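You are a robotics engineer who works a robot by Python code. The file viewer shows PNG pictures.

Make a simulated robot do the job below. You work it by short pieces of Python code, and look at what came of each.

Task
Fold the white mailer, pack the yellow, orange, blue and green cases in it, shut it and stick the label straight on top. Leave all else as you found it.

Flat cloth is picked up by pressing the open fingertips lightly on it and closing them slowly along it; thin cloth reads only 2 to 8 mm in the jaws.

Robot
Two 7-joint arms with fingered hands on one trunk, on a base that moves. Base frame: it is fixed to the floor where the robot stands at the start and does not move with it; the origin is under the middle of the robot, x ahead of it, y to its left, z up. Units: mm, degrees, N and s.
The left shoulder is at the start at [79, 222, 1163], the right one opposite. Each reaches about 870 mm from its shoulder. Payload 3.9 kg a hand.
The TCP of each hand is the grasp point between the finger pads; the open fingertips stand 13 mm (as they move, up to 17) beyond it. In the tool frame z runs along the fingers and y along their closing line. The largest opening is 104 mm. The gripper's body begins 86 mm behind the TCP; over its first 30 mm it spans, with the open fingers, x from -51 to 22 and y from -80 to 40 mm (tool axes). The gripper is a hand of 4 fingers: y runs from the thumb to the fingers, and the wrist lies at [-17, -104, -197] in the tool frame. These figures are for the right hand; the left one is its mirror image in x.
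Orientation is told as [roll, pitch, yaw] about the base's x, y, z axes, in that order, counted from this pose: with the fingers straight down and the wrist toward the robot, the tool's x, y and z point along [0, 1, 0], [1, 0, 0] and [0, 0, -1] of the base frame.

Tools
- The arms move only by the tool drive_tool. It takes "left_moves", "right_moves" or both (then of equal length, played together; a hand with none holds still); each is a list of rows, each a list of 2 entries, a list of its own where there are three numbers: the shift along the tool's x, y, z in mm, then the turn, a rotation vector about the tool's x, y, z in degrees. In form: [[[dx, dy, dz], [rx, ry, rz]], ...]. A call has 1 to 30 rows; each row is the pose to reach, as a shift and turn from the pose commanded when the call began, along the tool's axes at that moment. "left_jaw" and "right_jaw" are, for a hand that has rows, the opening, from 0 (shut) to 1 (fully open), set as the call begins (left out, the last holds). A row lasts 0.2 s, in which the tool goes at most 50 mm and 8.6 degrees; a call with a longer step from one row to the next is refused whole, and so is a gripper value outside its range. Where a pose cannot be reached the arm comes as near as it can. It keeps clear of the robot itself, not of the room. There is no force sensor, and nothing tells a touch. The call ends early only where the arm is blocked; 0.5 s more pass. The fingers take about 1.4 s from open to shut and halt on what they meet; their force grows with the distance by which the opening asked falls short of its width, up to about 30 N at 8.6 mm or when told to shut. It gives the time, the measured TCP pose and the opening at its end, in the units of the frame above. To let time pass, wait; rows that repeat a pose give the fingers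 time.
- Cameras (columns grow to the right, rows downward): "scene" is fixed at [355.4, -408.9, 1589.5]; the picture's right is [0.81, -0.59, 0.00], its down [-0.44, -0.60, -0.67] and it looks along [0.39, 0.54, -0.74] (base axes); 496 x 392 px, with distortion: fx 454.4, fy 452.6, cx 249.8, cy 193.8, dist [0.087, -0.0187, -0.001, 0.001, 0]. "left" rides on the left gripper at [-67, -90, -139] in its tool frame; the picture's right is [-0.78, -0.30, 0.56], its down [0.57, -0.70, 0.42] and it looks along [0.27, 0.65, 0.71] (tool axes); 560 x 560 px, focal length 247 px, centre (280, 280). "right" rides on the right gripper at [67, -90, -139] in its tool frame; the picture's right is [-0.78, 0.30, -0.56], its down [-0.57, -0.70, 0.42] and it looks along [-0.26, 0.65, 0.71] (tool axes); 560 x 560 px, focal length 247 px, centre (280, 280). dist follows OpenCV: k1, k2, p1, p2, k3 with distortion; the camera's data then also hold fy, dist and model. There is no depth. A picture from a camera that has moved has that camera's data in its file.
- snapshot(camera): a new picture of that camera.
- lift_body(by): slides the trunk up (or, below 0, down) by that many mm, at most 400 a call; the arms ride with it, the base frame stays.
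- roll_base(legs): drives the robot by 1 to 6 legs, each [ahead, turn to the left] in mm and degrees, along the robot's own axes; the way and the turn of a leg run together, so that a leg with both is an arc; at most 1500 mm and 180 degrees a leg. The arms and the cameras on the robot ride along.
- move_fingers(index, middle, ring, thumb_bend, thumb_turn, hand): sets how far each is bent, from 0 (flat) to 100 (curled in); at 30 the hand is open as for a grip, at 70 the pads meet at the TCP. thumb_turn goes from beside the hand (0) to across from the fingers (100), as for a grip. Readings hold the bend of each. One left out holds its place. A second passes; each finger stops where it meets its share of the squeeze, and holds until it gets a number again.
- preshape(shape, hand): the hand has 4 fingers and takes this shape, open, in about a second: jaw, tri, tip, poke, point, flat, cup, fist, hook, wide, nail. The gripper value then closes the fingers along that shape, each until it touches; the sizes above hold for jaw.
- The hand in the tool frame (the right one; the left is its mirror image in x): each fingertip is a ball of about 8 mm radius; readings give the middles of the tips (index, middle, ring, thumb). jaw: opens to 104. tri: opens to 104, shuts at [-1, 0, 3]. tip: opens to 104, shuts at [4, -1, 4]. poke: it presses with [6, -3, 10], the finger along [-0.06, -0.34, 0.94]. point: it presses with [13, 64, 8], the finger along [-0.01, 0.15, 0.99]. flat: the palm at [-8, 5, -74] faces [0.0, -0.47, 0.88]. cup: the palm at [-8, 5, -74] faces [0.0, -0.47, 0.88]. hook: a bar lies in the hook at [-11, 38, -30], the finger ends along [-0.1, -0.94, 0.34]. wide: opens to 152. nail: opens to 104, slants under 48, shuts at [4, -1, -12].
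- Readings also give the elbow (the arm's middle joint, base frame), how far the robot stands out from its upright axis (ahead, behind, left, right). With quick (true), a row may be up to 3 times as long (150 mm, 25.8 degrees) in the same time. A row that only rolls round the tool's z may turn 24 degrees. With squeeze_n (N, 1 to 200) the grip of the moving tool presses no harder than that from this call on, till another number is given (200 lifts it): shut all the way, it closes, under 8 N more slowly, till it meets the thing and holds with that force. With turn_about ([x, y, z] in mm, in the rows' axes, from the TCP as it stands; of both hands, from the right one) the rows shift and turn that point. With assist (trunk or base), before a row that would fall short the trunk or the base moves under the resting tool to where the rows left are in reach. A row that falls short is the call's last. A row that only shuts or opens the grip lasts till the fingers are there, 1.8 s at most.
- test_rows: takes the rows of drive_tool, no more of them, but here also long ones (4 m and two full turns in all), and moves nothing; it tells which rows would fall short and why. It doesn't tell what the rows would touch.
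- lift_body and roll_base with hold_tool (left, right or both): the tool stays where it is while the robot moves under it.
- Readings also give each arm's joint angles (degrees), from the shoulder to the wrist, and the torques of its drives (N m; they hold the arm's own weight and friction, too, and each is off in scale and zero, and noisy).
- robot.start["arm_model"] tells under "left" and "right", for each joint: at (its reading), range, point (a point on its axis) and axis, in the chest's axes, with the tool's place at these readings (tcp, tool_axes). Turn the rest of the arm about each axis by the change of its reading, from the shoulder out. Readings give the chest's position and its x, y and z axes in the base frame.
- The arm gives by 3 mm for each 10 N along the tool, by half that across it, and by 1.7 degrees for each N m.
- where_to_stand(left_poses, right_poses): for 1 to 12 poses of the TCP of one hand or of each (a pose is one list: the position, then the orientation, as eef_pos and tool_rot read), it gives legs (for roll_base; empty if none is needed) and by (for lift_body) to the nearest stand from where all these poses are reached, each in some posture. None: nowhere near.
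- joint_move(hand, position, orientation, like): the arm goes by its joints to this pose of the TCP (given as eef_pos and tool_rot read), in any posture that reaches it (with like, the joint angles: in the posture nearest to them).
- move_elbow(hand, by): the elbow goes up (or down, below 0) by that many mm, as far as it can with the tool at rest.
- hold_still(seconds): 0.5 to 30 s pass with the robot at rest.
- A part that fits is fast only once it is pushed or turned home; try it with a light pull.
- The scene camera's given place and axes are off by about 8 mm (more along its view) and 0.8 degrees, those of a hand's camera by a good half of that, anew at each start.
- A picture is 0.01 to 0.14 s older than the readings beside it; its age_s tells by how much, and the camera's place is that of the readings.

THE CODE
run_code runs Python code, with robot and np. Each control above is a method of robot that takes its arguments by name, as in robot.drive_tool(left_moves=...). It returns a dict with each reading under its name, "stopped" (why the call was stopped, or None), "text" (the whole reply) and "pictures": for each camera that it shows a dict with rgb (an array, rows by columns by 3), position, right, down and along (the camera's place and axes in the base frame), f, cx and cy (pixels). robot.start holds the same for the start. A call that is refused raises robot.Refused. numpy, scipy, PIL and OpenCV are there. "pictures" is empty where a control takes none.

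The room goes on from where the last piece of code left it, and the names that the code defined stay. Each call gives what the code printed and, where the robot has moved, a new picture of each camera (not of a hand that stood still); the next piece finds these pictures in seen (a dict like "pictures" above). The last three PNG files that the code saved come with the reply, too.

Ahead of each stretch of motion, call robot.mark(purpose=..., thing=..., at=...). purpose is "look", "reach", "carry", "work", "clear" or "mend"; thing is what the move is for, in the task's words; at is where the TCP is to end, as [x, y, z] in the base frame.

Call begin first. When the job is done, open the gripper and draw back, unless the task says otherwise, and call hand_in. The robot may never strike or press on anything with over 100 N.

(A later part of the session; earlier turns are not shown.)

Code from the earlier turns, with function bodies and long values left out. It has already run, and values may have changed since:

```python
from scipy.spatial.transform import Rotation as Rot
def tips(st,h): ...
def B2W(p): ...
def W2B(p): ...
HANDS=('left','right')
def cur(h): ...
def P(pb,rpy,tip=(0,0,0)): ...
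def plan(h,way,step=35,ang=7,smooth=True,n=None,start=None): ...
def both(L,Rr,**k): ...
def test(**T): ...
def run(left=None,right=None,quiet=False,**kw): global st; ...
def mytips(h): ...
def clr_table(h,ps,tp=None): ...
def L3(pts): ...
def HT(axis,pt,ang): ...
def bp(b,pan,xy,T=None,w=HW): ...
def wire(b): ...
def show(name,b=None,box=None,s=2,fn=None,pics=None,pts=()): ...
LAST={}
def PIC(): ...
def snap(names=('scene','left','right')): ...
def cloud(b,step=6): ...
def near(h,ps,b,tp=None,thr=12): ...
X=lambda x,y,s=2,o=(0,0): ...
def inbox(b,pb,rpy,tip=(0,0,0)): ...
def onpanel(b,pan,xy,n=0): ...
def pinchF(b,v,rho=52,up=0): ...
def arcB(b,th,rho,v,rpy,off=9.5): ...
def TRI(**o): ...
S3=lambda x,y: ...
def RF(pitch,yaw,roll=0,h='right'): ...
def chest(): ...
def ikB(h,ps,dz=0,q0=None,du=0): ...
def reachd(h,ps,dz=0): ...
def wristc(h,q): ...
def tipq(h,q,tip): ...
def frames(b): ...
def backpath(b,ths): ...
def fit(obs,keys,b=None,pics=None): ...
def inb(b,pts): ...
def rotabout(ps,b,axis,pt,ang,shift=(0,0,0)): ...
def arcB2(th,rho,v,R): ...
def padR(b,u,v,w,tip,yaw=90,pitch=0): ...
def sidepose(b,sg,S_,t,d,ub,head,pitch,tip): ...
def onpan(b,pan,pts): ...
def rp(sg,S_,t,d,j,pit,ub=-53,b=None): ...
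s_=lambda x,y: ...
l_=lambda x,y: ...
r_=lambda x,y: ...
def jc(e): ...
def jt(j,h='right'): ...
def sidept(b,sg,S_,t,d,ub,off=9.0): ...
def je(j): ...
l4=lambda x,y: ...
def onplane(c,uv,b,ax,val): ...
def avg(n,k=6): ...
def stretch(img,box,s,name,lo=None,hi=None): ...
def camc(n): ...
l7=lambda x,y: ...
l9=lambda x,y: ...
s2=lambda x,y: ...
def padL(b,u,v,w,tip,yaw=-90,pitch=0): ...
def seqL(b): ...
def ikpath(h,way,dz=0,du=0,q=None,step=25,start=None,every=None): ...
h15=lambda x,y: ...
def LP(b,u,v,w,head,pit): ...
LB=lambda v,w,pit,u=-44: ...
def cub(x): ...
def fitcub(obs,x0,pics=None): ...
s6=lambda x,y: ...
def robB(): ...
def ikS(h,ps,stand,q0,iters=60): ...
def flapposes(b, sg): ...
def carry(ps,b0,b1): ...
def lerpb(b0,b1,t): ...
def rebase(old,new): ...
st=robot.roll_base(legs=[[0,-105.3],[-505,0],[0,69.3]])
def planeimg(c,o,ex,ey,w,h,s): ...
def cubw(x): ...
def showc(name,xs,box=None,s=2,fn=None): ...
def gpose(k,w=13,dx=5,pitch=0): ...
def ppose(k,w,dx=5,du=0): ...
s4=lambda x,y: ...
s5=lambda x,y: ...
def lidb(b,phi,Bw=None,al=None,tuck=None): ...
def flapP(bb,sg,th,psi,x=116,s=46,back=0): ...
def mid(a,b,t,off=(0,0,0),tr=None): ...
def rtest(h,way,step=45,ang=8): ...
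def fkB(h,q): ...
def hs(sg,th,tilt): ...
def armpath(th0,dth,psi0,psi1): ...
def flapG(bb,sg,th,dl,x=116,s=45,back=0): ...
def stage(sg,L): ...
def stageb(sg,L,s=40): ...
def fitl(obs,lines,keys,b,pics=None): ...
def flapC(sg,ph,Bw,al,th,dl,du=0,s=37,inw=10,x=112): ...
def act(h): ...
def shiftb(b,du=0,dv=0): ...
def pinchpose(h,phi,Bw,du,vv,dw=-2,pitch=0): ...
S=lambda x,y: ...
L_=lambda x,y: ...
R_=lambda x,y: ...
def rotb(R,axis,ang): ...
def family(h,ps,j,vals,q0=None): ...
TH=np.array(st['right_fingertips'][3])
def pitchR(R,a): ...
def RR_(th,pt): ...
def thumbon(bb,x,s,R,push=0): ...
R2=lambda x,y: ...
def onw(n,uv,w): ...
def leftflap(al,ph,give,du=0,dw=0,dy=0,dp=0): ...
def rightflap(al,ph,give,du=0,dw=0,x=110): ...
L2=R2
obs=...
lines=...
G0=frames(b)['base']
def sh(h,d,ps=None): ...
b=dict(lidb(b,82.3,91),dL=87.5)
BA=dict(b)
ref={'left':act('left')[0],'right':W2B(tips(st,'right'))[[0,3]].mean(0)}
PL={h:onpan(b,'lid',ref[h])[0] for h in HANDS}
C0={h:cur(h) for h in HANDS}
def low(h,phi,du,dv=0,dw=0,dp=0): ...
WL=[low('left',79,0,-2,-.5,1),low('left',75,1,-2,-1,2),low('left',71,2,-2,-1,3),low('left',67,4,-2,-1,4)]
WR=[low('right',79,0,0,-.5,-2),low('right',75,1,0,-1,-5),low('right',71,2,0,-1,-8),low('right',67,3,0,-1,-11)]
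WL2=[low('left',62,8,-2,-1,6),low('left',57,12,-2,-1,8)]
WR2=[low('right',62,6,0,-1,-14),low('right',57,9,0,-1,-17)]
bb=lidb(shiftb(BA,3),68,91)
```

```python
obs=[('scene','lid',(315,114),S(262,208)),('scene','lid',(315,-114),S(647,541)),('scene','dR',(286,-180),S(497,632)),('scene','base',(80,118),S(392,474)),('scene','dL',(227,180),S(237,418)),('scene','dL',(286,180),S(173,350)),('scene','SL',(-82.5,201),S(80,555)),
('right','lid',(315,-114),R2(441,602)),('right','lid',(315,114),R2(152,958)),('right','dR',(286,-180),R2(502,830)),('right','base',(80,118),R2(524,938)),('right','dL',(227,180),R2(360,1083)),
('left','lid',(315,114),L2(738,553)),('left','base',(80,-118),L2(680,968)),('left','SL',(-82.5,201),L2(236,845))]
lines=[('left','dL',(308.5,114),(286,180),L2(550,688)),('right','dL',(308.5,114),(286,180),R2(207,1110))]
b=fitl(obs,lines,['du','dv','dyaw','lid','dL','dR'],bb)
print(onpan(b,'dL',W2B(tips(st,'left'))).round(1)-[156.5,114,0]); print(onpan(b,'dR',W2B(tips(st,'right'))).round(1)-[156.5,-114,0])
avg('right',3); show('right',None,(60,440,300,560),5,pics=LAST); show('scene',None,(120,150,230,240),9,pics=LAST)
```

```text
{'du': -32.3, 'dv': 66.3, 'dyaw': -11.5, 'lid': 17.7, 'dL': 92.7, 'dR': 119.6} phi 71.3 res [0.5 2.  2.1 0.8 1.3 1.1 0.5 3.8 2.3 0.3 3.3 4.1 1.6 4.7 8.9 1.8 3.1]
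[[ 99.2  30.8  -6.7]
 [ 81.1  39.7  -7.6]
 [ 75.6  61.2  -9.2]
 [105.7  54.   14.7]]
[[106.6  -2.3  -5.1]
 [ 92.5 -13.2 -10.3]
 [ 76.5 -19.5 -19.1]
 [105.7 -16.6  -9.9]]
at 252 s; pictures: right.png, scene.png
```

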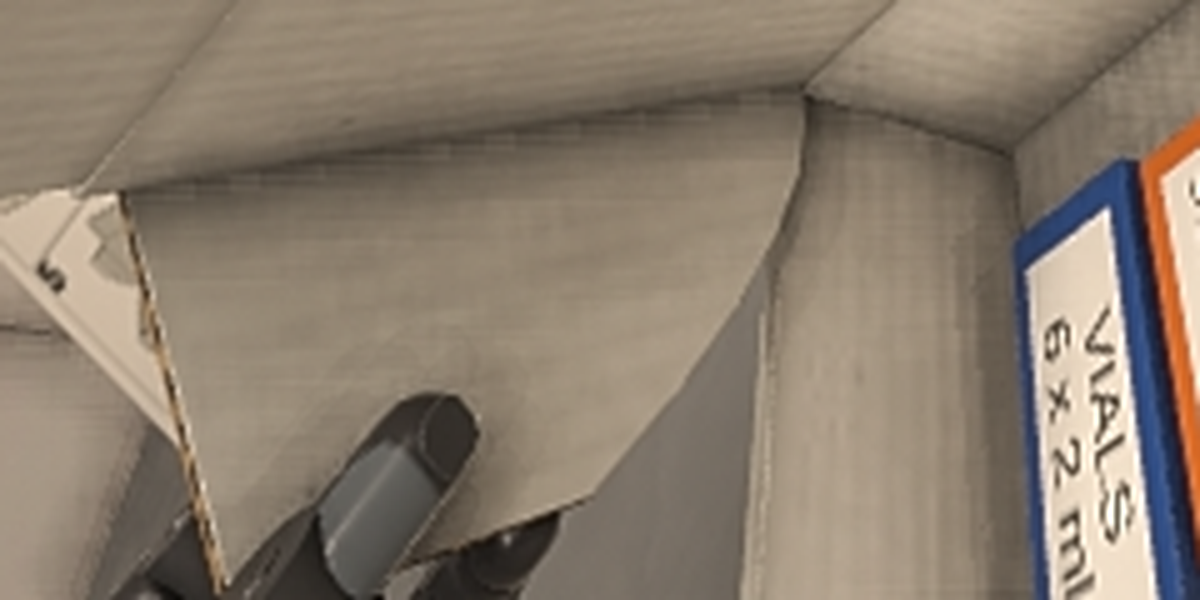

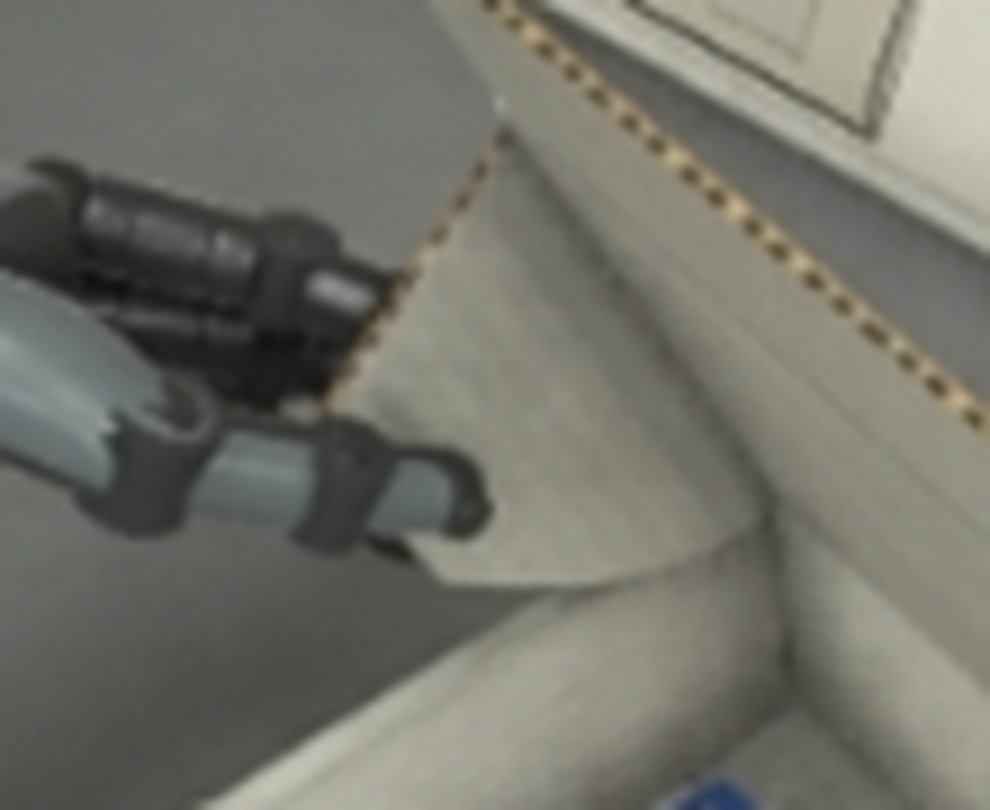

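```python
WL2=[low('left',63,8,-2,-2,5.5),low('left',59,12,-1,-3,7),low('left',55,16,0,-4,8)]; WR2=[low('right',63,7,0,-2,-14),low('right',59,11,-1,-3,-17),low('right',55,15,-2,-4,-20)]
test(left=WL2,right=WR2)
robot.mark(purpose='work',thing='white mailer lid with its side flaps',at=B2W(WL2[-1][0]).tolist())
run(left=WL2,right=WR2)
snap(); bb=lidb(shiftb(b,6),58,91)
show('scene',bb,(110,110,320,380),4,pics=LAST); show('left',bb,None,2,pics=LAST); show('right',bb,None,2,pics=LAST)
```

```text
every row is in reach
left fingertips at the last pose, as now bent (base frame): [[562.0, 85.0, 983.0], [557.0, 84.0, 964.0], [537.0, 84.0, 954.0], [539.0, 61.0, 985.0]]
right fingertips at the last pose, as now bent (base frame): [[599.0, -133.0, 1006.0], [594.0, -133.0, 988.0], [593.0, -137.0, 969.0], [585.0, -132.0, 999.0]]
left tcp [ -8.7 170.8 132.5] rpy [-65.9  22.8  41.7] err [2.2 1.6 1.1] [-0.1 -0.3  0.1] w 1.9 q [  1.  -1. -47.  96. -54. -74. 166.] elb [-259.  594.  170.]
    tips [[-0.7, 170.3, 135.6], [-12.4, 170.1, 121.0], [-16.5, 179.8, 102.1], [-12.5, 165.6, 134.7]] bend [71.0, 72.0, 68.0, 68.0, 100.0]
right tcp [-26.1 -50.1 146.5] rpy [ 89.7  -0.4 -41.2] err [ 2.  -3.8 -2.1] [ 0.1 -0.2  0.1] w 0.1 q [ 22.  22.   3.  66. 111. -54.  -1.] elb [-478.  109.  224.]
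    tips [[-20.4, -49.4, 154.5], [-22.6, -49.9, 135.7], [-24.6, -52.5, 116.5], [-28.9, -45.8, 146.1]] bend [71.0, 71.0, 71.0, 69.0, 100.0]
at 253 s; pictures: scene, right, left, scene.png, left.png, right.png
```

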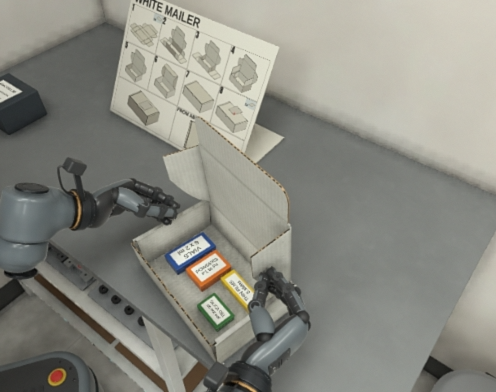

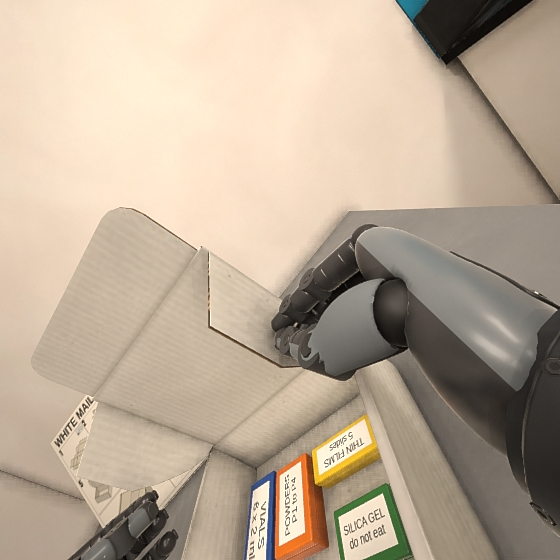

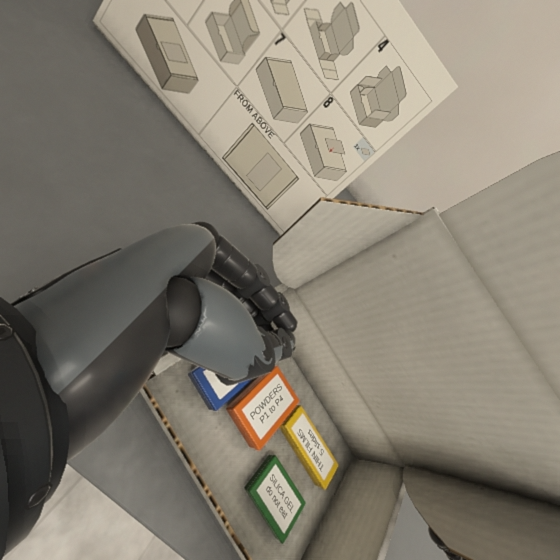

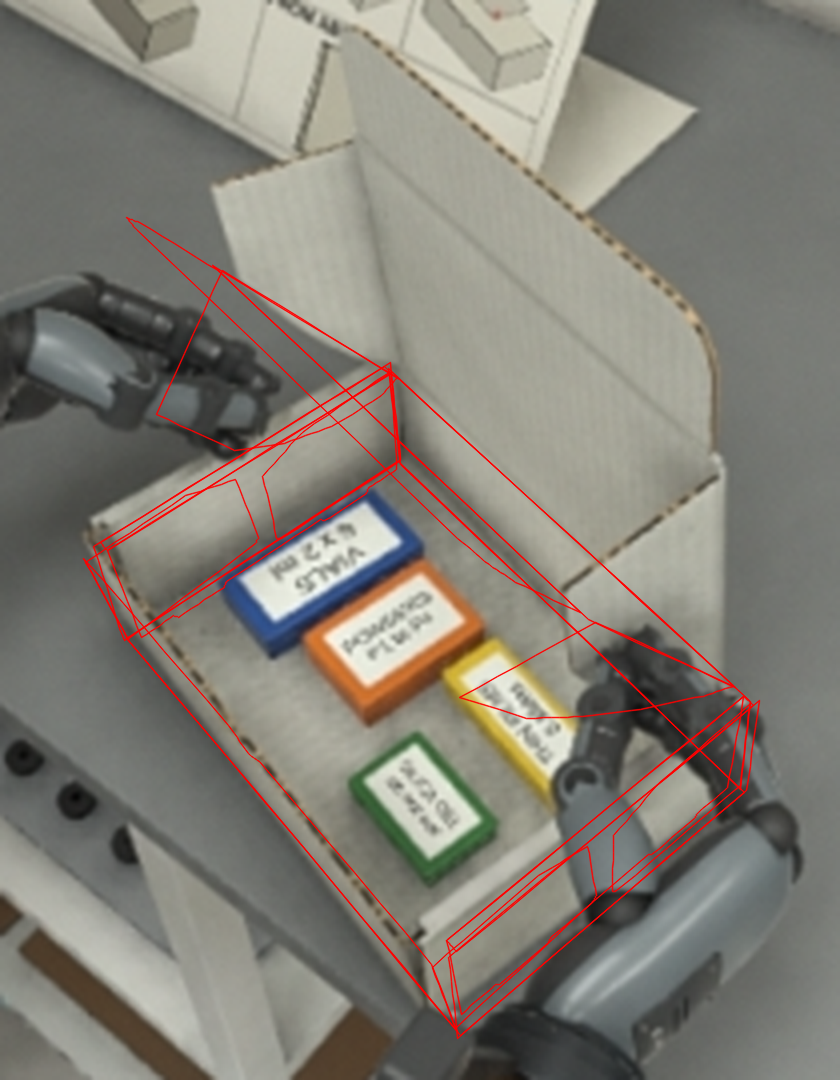

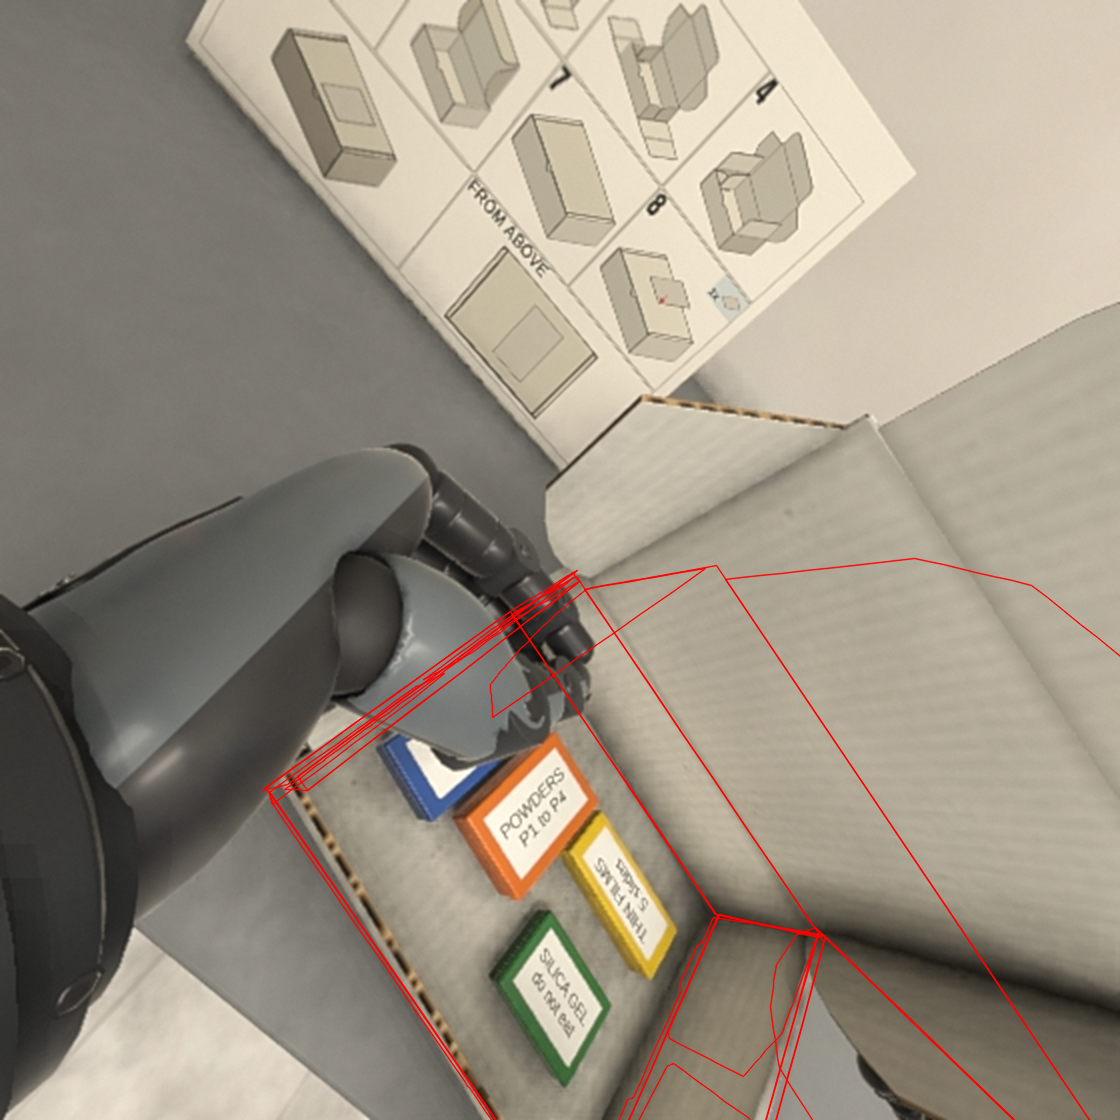

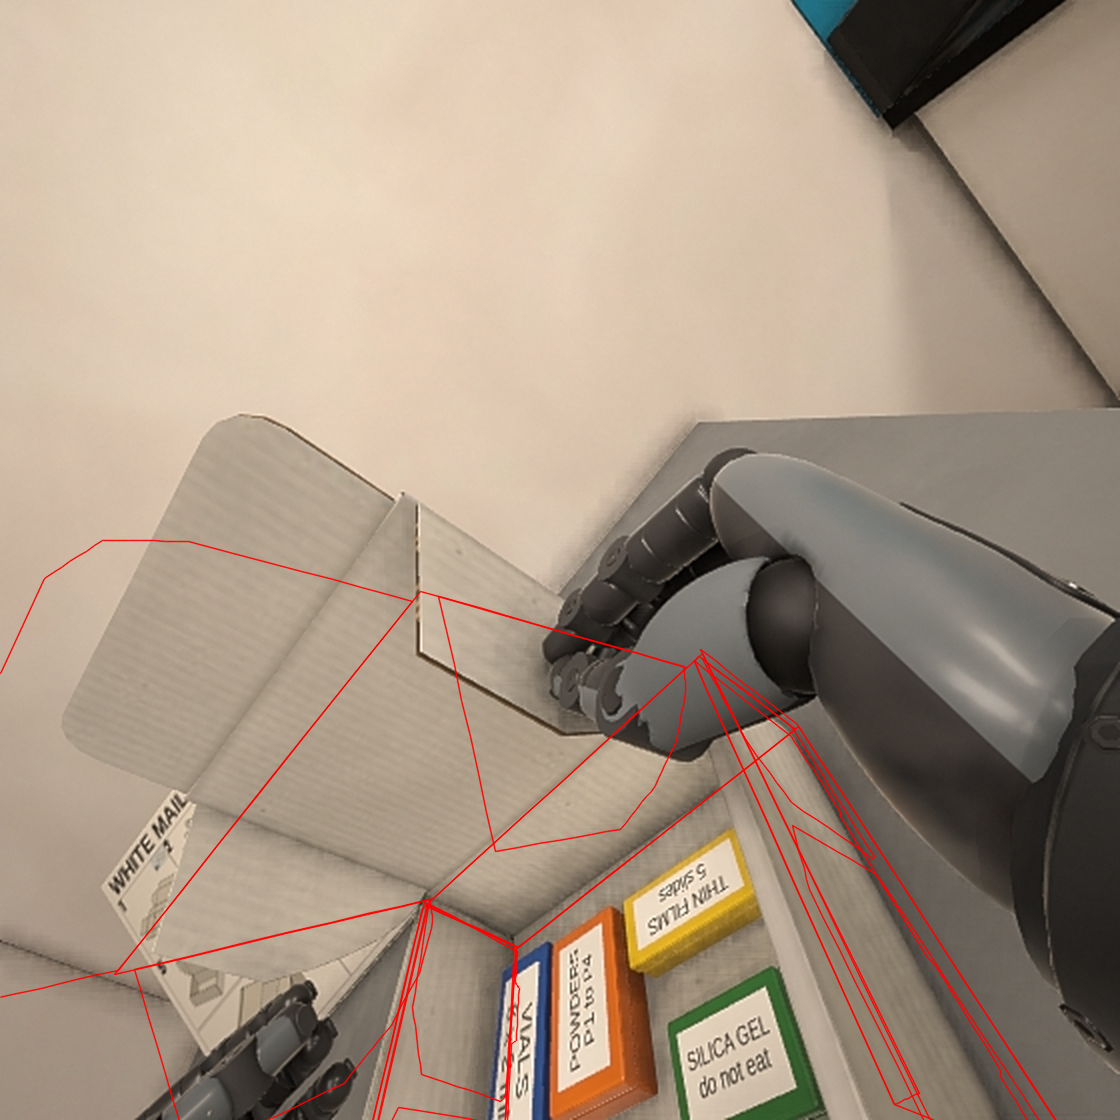

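```python
obs=[('scene','lid',(315,114),S(357,138)),('scene','lid',(315,-114),S(719,458)),('scene','dR',(286,-180),S(563,590)),('scene','base',(80,118),S(402,455)),('scene','dL',(286,180),S(212,187)),('scene','SL',(-82.5,201),S(88,526)),('scene','SR',(-82.5,-201),S(424,935)),('scene','SR',(-82.5,-125.2),S(428,1020)),
('right','lid',(315,-114),R2(403,493)),('right','lid',(315,114),R2(186,793)),('right','dR',(286,-180),R2(417,652)),('right','base',(80,118),R2(512,936)),('right','dL',(286,180),R2(155,948)),
('left','lid',(315,114),L2(870,418)),('left','base',(80,-118),L2(712,912)),('left','dL',(286,180),L2(643,397))]
b=fitl(obs,[],['du','dv','dyaw','lid','dL','dR'],dict(lidb(b,86,89),dL=45,dR=100))
b2=fitl(obs,[],['du','dv','dyaw','B','lid','dL','dR','roll','pitch'],b)
show('scene',b,(110,110,320,380),4,pics=LAST)
for h in HANDS: print(h,inb(b,act(h)[0]))
print(onpan(b,'dR',W2B(tips(st,'right'))).round(1)-[156.5,-114,0])
for j in (0,.2,.3,.4,.5,.6,1): print(j,jt(j,'left').round(1).tolist())
```

```text
{'du': -23.0, 'dv': 72.7, 'dyaw': -14.5, 'lid': 6.4, 'dL': 51.1, 'dR': 101.9} phi 84.6 res [2.  2.2 0.9 2.5 1.2 2.4 2.1 0.4 2.5 0.9 0.7 3.3 1.7 1.2 3.9 0.3]
{'du': -23.8, 'dv': 72.5, 'dyaw': -14.3, 'B': 84.5, 'lid': 12.2, 'dL': 50.7, 'dR': 103.3, 'roll': -0.1, 'pitch': 0.5} phi 83.4 res [2.2 1.7 1.7 2.  1.5 1.4 2.7 0.7 3.2 1.4 0.7 2.5 0.3 1.  2.8 0.6]
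left [[-10.8  98.6 132.5]]
right [[  27.8 -119.6  146.5]]
[[ 82.5 -39.9 -11.2]
 [ 64.  -43.3 -13. ]
 [ 45.  -45.8 -16.6]
 [ 75.  -49.8 -11.9]]
0 [[-7.0, 8.0, 4.0], [11.0, 8.0, 4.0], [30.0, 8.0, 0.0], [-0.0, -9.0, 3.0]]
0.2 [[-8.0, 18.2, 3.8], [11.0, 18.4, 4.0], [31.0, 18.4, 0.0], [-0.0, -19.2, 2.6]]
0.3 [[-8.5, 23.3, 3.7], [11.0, 23.6, 4.0], [31.5, 23.6, 0.0], [-0.0, -24.3, 2.4]]
0.4 [[-9.0, 28.4, 3.6], [11.0, 28.8, 4.0], [32.0, 28.8, 0.0], [-0.0, -29.4, 2.2]]
0.5 [[-9.5, 33.5, 3.5], [11.0, 34.0, 4.0], [32.5, 34.0, 0.0], [-0.0, -34.5, 2.0]]
0.6 [[-10.0, 38.6, 3.4], [11.0, 39.2, 4.0], [33.0, 39.2, 0.0], [-0.0, -39.6, 1.8]]
1 [[-12.0, 59.0, 3.0], [11.0, 60.0, 4.0], [35.0, 60.0, 0.0], [-0.0, -60.0, 1.0]]
at 253 s; pictures: scene.png
```

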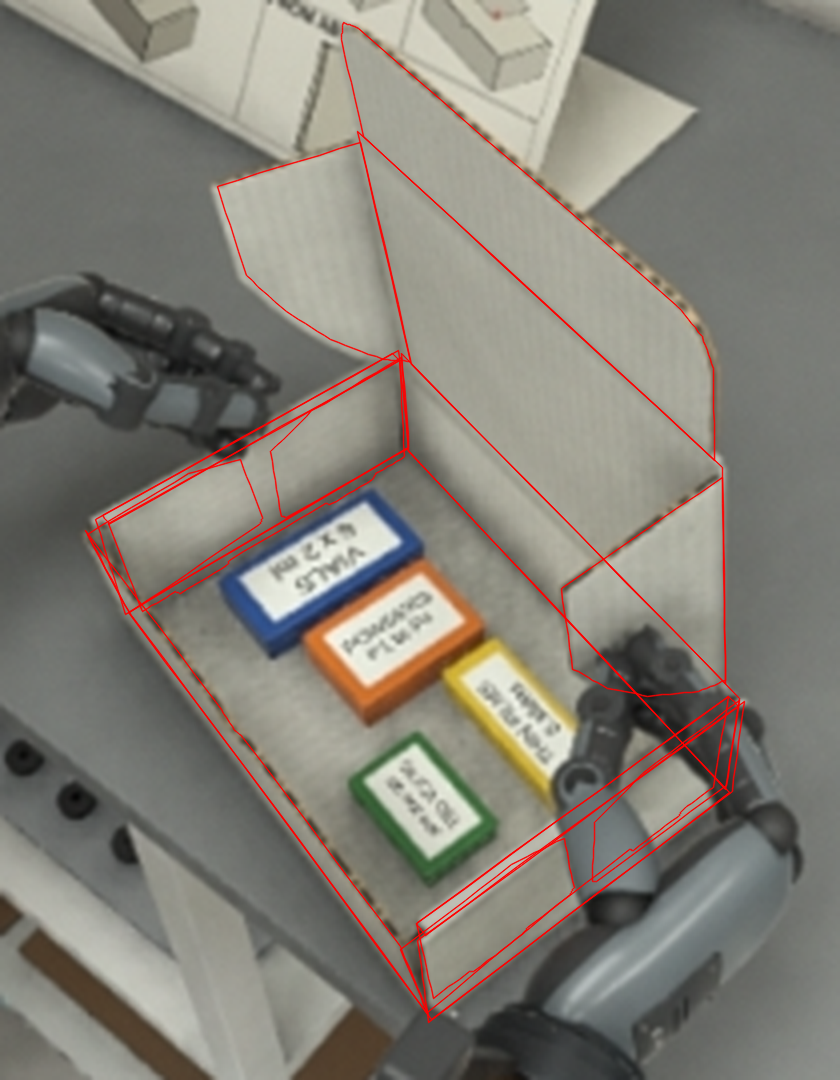

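```python
BA=dict(b); BOX=dict(b); G0=frames(b)['base']; JL=0.45
def lidR(bb,R):  # R given in box axes for an upright lid, carried with the lid
    ph=180-bb['B']-bb['lid']; return frames(bb)['base'][:3,:3]@pitchR(R,ph-90)
def strad(ph,al,s,x=108,th=110,off=0,du=0,give=0,j=None):
    bb=lidb(shiftb(BA,du),ph,89); bb['dL']=al; T=frames(bb)['dL']
    p=bp(bb,'dL',(156.5+x,114+s))-T[:3,2]*(9.5+off)-G0[:3,1]*give
    return P(p,lidR(bb,hs(1,th,0)),jt(j or JL,'left')[3]),bb
def rthumb(ph,al,s,pt,x=108,off=0,du=0,give=0,th=58):
    bb=lidb(shiftb(BA,du),ph,89); bb['dR']=al; T=frames(bb)['dR']
    p=bp(bb,'dR',(156.5+x,-114-s))-T[:3,2]*(9.5+off)+G0[:3,1]*give
    return P(p,G0[:3,:3]@RR_(th,pt),TH),bb
for a in [(84.6,51,52,108,110,5),(84.6,72,49),(84.6,95,46),(65,95,46),(45,88,46),(35,88,46)]:
    ps,bb=strad(*a); print(a,inb(b,ps[0]).round(),near('left',ps,bb,jt(JL,'left'),10),clr_table('left',ps),onpan(bb,'lid',jt(JL,'left')@ps[1].T+ps[0]).round().tolist())
s0=strad(84.6,51,52,off=6)[0]
c=cur('left')
WLa=[(inbox(b,(-15,165,150),[0,0,0])[0],mid(c,s0,.25)[1]),(inbox(b,(30,205,178),[0,0,0])[0],mid(c,s0,.7)[1]),sh('left',(4,28,0),s0),s0]
print(ikpath('left',WLa+[strad(84.6,95,46)[0],strad(65,95,46)[0],strad(45,88,46)[0]]))
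for ps in plan('left',WLa,step=20): print(inb(b,ps[0]).round(),near('left',ps,b,jt(JL,'left'),15))
rtest('left',WLa+[strad(84.6,95,46)[0],strad(65,95,46)[0],strad(45,88,46)[0]])
```

```text
(84.6, 51, 52, 108, 110, 5) [[ 71. 149. 184.]] {'thumb-dL': 6} (111.0, 'wrist') [[274.0, 135.0, -26.0], [253.0, 134.0, -27.0], [232.0, 138.0, -28.0], [264.0, 158.0, 32.0]]
(84.6, 72, 49) [[ 59. 129. 183.]] {'mid-lid': 6, 'ring-lid': 8, 'idx-lid': 6, 'mid-dL': 6, 'ring-dL': 8, 'thumb-dL': 1, 'idx-dL': 6} (109.9, 'wrist') [[274.0, 115.0, -14.0], [254.0, 115.0, -14.0], [232.0, 118.0, -16.0], [264.0, 138.0, 45.0]]
(84.6, 95, 46) [[ 56. 110. 182.]] {'mid-lid': 4, 'ring-lid': 5, 'idx-lid': 3, 'ring-dL': 7, 'thumb-dL': 1} (109.6, 'wrist') [[274.0, 96.0, -11.0], [254.0, 96.0, -11.0], [232.0, 100.0, -13.0], [264.0, 119.0, 47.0]]
(65, 95, 46) [[ 22. 110. 167.]] {'mid-lid': 4, 'ring-lid': 5, 'idx-lid': 3, 'ring-dL': 7, 'thumb-dL': 1} (82.9, 'wrist') [[274.0, 96.0, -11.0], [254.0, 96.0, -11.0], [232.0, 100.0, -13.0], [264.0, 119.0, 47.0]]
(45, 88, 46) [[ -5. 116. 142.]] {'mid-lid': 4, 'ring-lid': 6, 'idx-lid': 4, 'mid-dL': 9, 'ring-dL': 7, 'thumb-dL': 1, 'idx-dL': 9} (49.5, 'wrist') [[274.0, 102.0, -12.0], [254.0, 101.0, -12.0], [232.0, 105.0, -14.0], [264.0, 125.0, 46.0]]
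(35, 88, 46) [[-15. 116. 126.]] {'mid-lid': 4, 'ring-lid': 6, 'idx-lid': 4, 'mid-dL': 9, 'ring-dL': 7, 'thumb-dL': 1, 'idx-dL': 9} (31.1, 'wrist') [[274.0, 102.0, -12.0], [254.0, 101.0, -12.0], [232.0, 105.0, -14.0], [264.0, 125.0, 46.0]]
[([-24, -3, -33, 112, -52, -35, 140], 0, [-355, 658, 185]), ([-10, 34, -26, 113, 9, -4, 108], 0, [-192, 768, 213]), ([23, 55, -56, 90, 29, 29, 109], 0, [-36, 728, 300]), ([26, 52, -57, 90, 32, 26, 105], 0, [-33, 712, 294]), ([26, 47, -57, 91, 35, 21, 99], 0, [-40, 692, 278]), ([20, 43, -54, 91, 28, 27, 81], 0, [-63, 698, 255]), ([17, 40, -53, 87, 20, 36, 65], 0, [-81, 699, 240])]
[[-14. 106. 133.]] {'ring-dL': 12}
[[-16. 125. 138.]] {'mid-dL': 10, 'ring-dL': 0}
[[-17. 144. 142.]] {'mid-dL': 5, 'ring-dL': 0}
[[-16. 162. 148.]] {'mid-dL': 14, 'ring-dL': 14}
[[-12. 172. 154.]] {}
[[ -5. 182. 160.]] {}
[[  4. 191. 167.]] {}
[[ 14. 198. 172.]] {}
[[ 25. 203. 176.]] {}
[[ 36. 205. 179.]] {}
[[ 51. 201. 181.]] {}
[[ 67. 191. 183.]] {}
[[ 76. 178. 184.]] {}
[[ 75. 159. 184.]] {}
[[ 72. 150. 184.]] {'thumb-dL': 7}
18 every row is in reach
at 253 s; pictures: scene
```

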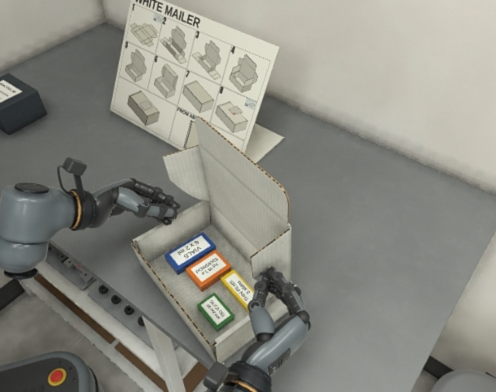

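```python
WLa=[(inbox(b,(-36,122,136),[0,0,0])[0],mid(c,s0,.08)[1]),(inbox(b,(-32,180,152),[0,0,0])[0],mid(c,s0,.3)[1]),(inbox(b,(28,212,178),[0,0,0])[0],mid(c,s0,.72)[1]),sh('left',(4,30,0),s0),s0]
r0=rthumb(84.6,70,39,18,off=4)[0]; cr=cur('right')
WRa=[sh('right',(4,-28,0)),mid(sh('right',(4,-36,0)),sh('right',(0,-8,0),r0),.6),r0]
T=both(WLa,WRa,step=30)
bf=dict(b,dR=70)
print([ (near('left',ps,b,jt(JL,'left'),10)) for ps in T['left']]); print([ (near('right',ps,bf,mytips('right'),6)) for ps in T['right']])
test(**T)
robot.mark(purpose='mend',thing='lid and side flaps of the white mailer',at=B2W(s0[0]).tolist())
run(**T,left_jaw=JL,right_jaw=0,squeeze_n=25)
snap()
show('scene',bf,(110,110,320,380),4,pics=LAST); show('left',bf,None,2,pics=LAST); show('right',bf,None,2,pics=LAST)
print(onpan(bf,'dL',W2B(tips(st,'left'))).round(1)-[156.5,114,0]); print(onpan(bf,'dR',W2B(tips(st,'right'))).round(1)-[156.5,-114,0])
```

```text
[{}, {}, {}, {}, {}, {}, {}, {}, {}, {}, {}, {}, {}, {'thumb-dL': 7}]
[{'mid-dR': -7, 'ring-dR': -9, 'thumb-dR': 4, 'idx-dR': -7}, {'mid-dR': -7, 'ring-dR': -7, 'thumb-dR': -4, 'idx-dR': -7}, {'mid-dR': -3, 'ring-dR': -2, 'thumb-dR': -7, 'idx-dR': -3}, {'mid-dR': 4, 'ring-dR': 6, 'thumb-dR': 0, 'idx-dR': 5}, {'thumb-dR': 2}, {'thumb-dR': 5}, {}, {}, {}, {}, {}, {}, {}, {'thumb-dR': 5}]
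every row is in reach
left fingertips at the last pose, as now bent (base frame): [[634.0, 128.0, 1043.0], [633.0, 129.0, 1025.0], [644.0, 129.0, 1007.0], [624.0, 134.0, 1035.0]]
right fingertips at the last pose, as now bent (base frame): [[618.0, -162.0, 1034.0], [610.0, -162.0, 1017.0], [604.0, -166.0, 999.0], [607.0, -160.0, 1030.0]]
left tcp [ 90.6 201.9 184.6] rpy [-88.4  -5.3 -34.4] err [6.3 2.4 0.8] [-0.3 -0.   0.2] w 45.4 q [ 14.  34. -32.  78. -23.  32. 142.] elb [-98. 687. 224.]
    tips [[113.6, 181.4, 197.5], [114.4, 181.0, 176.0], [118.3, 183.6, 155.2], [62.4, 217.4, 181.9]] bend [52.0, 52.0, 52.0, 53.0, 100.0]
right tcp [-14.2 -81.2 177.1] rpy [ 80.5  15.  -47.8] err [ 0.9 -1.6 -1. ] [ 0.  -0.3 -0.1] w 0.1 q [ 23.  35. -11.  80.  94. -42.  38.] elb [-512.   67.  249.]
    tips [[-6.4, -81.7, 183.0], [-14.0, -80.4, 165.8], [-23.0, -80.0, 150.1], [-16.0, -80.1, 177.5]] bend [71.0, 72.0, 72.0, 70.0, 100.0]
[[118.5 -10.5 -40.5]
 [ 97.   -9.7 -39.6]
 [ 76.1  -8.4 -43. ]
 [108.6  49.9 -19.9]]
[[108.9 -26.9 -22.7]
 [ 92.4 -35.8 -20.1]
 [ 77.6 -46.1 -18.4]
 [104.3 -36.7 -20. ]]
at 257 s; pictures: scene, right, left, scene.png, left.png, right.png
```

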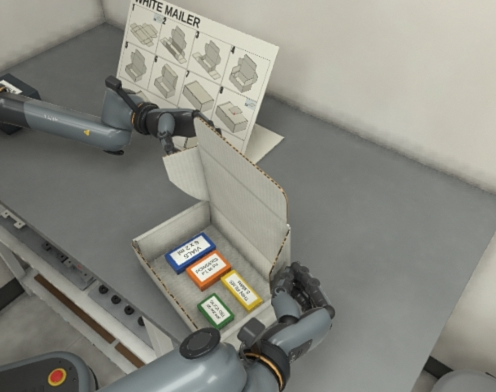

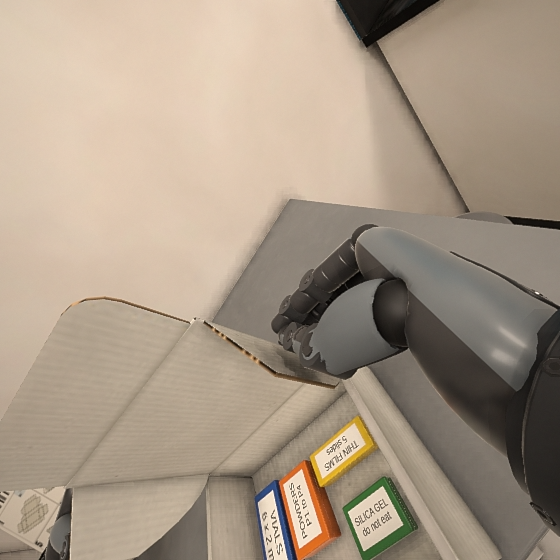

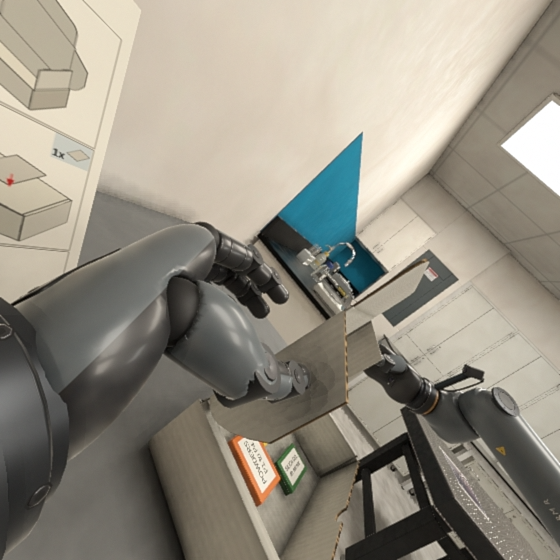

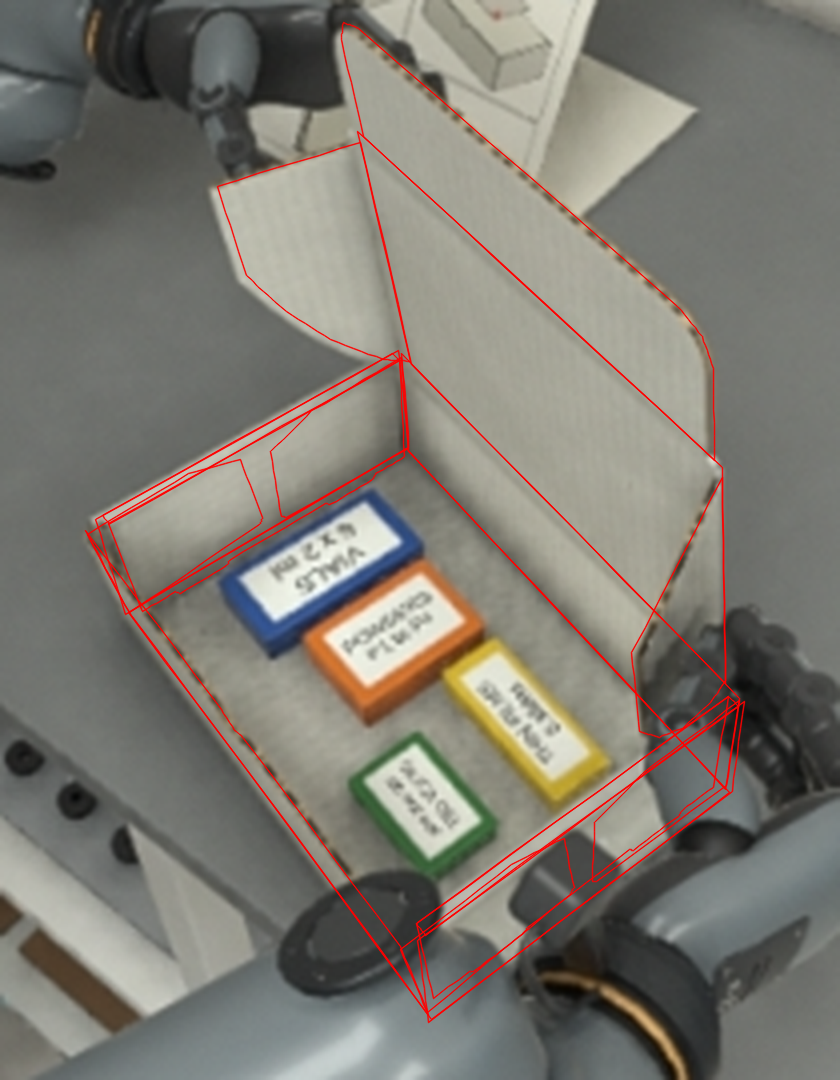

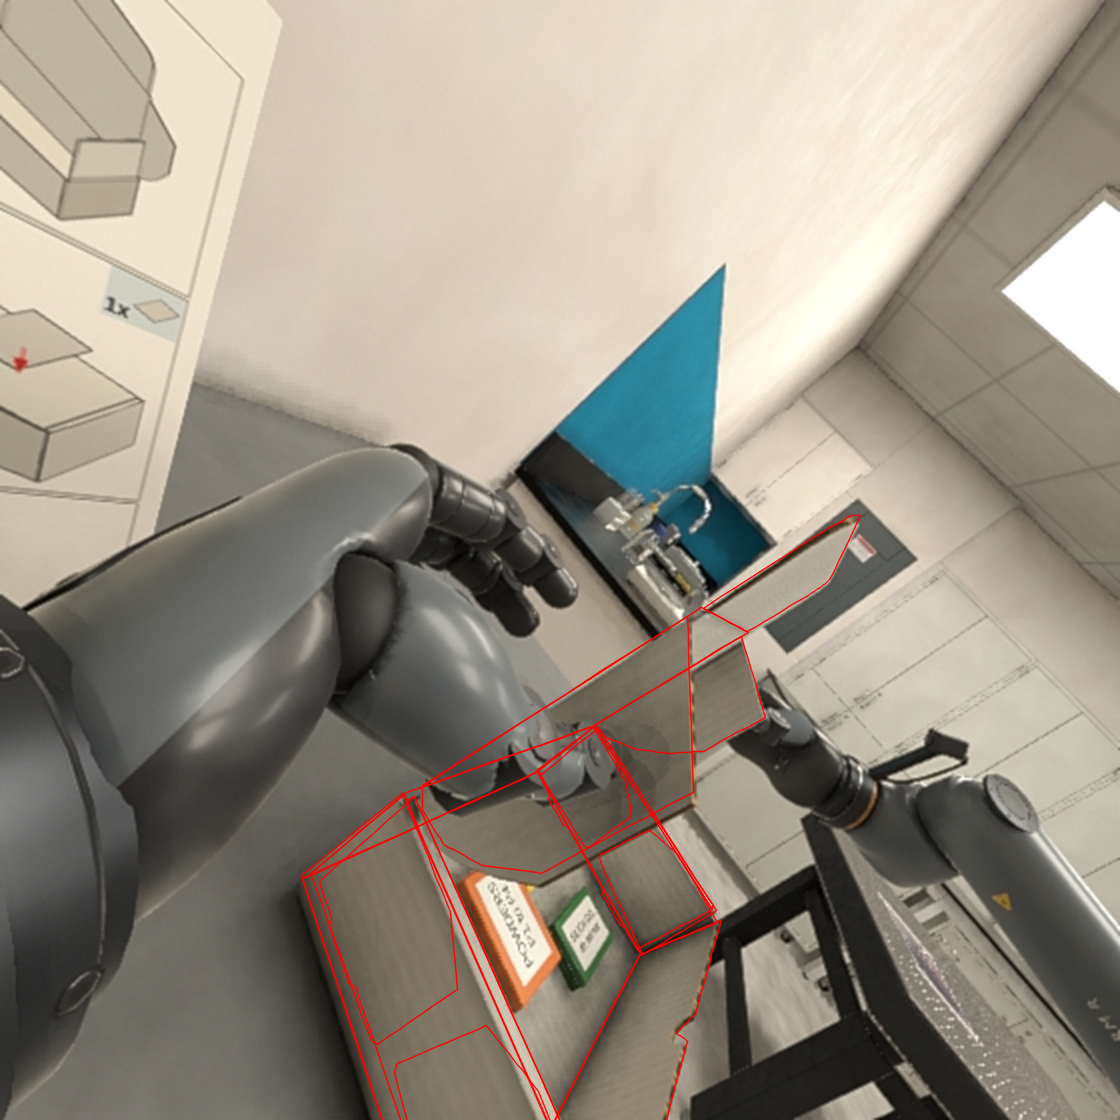

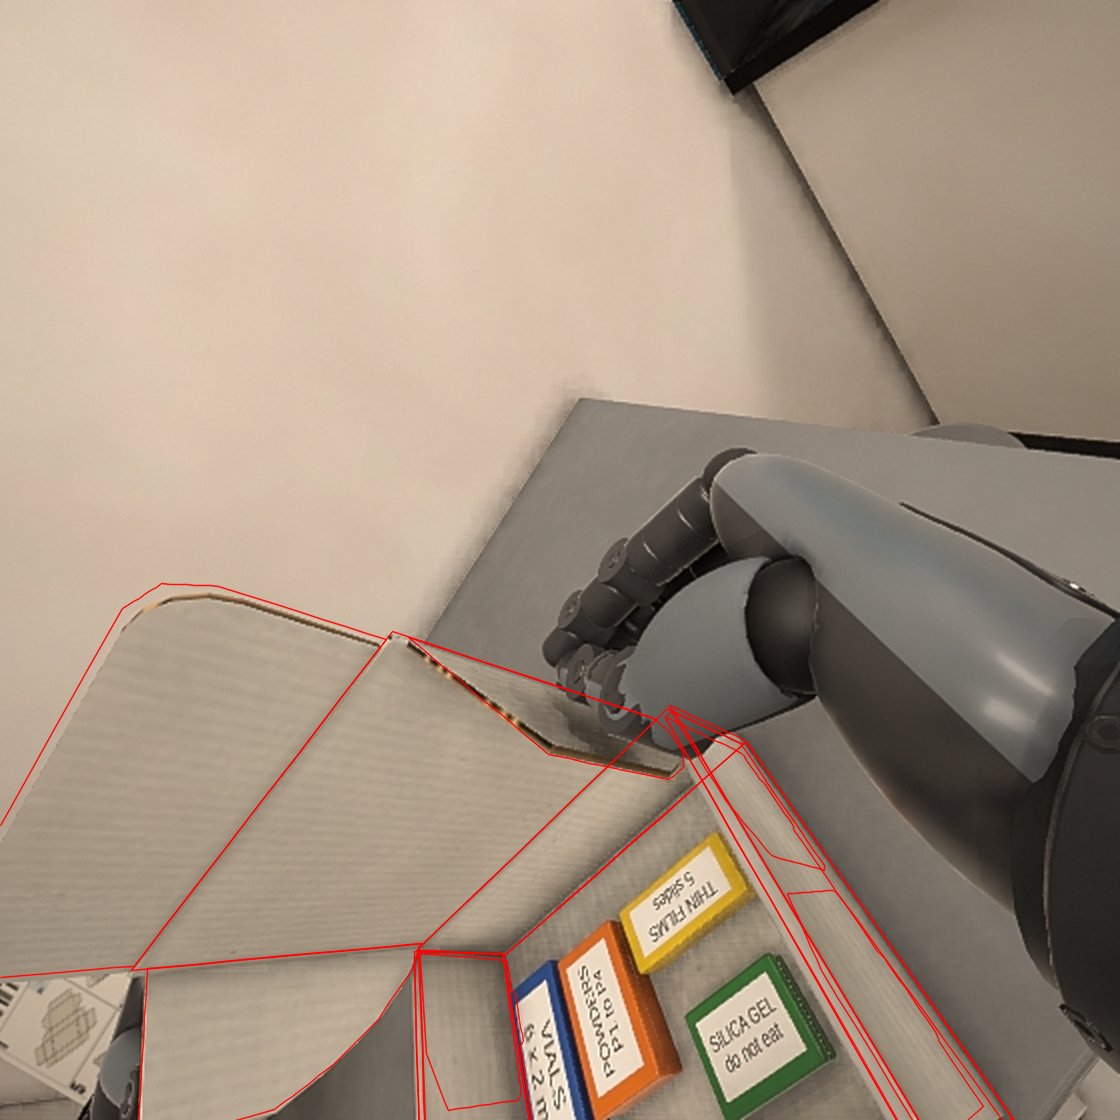

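```python
TH=np.array(st['right_fingertips'][3]); print(TH)
eL=np.array([-2.,0,0])
def strad2(*a,**k):
    (p,R),bb=strad(*a,**k); return p+eL,R
WL=[strad2(84,53,52,give=1),strad2(84,64,50,give=2),strad2(84,75,49,give=3),strad2(84,86,47,give=4),strad2(84,95,46,give=5)]
WR=[rthumb(84,70,39,18,give=0)[0],rthumb(84,79,38,18,give=2)[0],rthumb(84,87,37,18,give=3)[0],rthumb(84,93,36,18,give=4)[0],rthumb(84,98,35,18,give=5)[0]]
robot.mark(purpose='work',thing='side flaps of the white mailer',at=B2W(WL[-1][0]).tolist())
run(left=WL,right=WR)
snap(); bb=dict(lidb(BA,84,89),dL=94,dR=97)
show('scene',bb,(110,110,320,380),4,pics=LAST); show('left',bb,None,2,pics=LAST); show('right',bb,None,2,pics=LAST)
print(onpan(bb,'dL',W2B(tips(st,'left'))).round(1)-[156.5,114,0]); print(onpan(bb,'dR',W2B(tips(st,'right'))).round(1)-[156.5,-114,0])
```

```text
[-0.2 -2.  -0.5]
left tcp [ 58.6 159.3 183.5] rpy [-88.1  -5.8 -34.4] err [ 3.8 -1.5  1.5] [-0.2 -0.   0.2] w 47.4 q [ 15.  29. -34.  78. -24.  28. 140.] elb [-104.  667.  215.]
    tips [[81.5, 138.8, 196.6], [82.5, 138.4, 175.1], [86.6, 141.0, 154.4], [30.3, 175.9, 180.4]] bend [52.0, 52.0, 52.0, 50.0, 100.0]
right tcp [-14.4 -49.8 179.1] rpy [ 80.5  15.  -47.8] err [ 1.3 -2.9 -0.4] [ 0.  -0.3 -0.1] w 0.1 q [ 19.  36. -13.  88.  89. -38.  44.] elb [-525.   73.  245.]
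    tips [[-6.0, -51.6, 183.4], [-12.9, -48.3, 166.7], [-23.1, -48.6, 152.1], [-16.1, -48.7, 179.5]] bend [70.0, 71.0, 72.0, 72.0, 100.0]
[[119.4 -13.1  25.5]
 [ 97.9 -12.   25.6]
 [ 77.  -13.3  22.1]
 [109.5  45.3  -1.6]]
[[110.2 -22.8  -4.1]
 [ 94.3 -32.1  -3.8]
 [ 80.8 -43.   -8. ]
 [107.4 -33.6  -5.1]]
at 259 s; pictures: scene, right, left, scene.png, left.png, right.png
```

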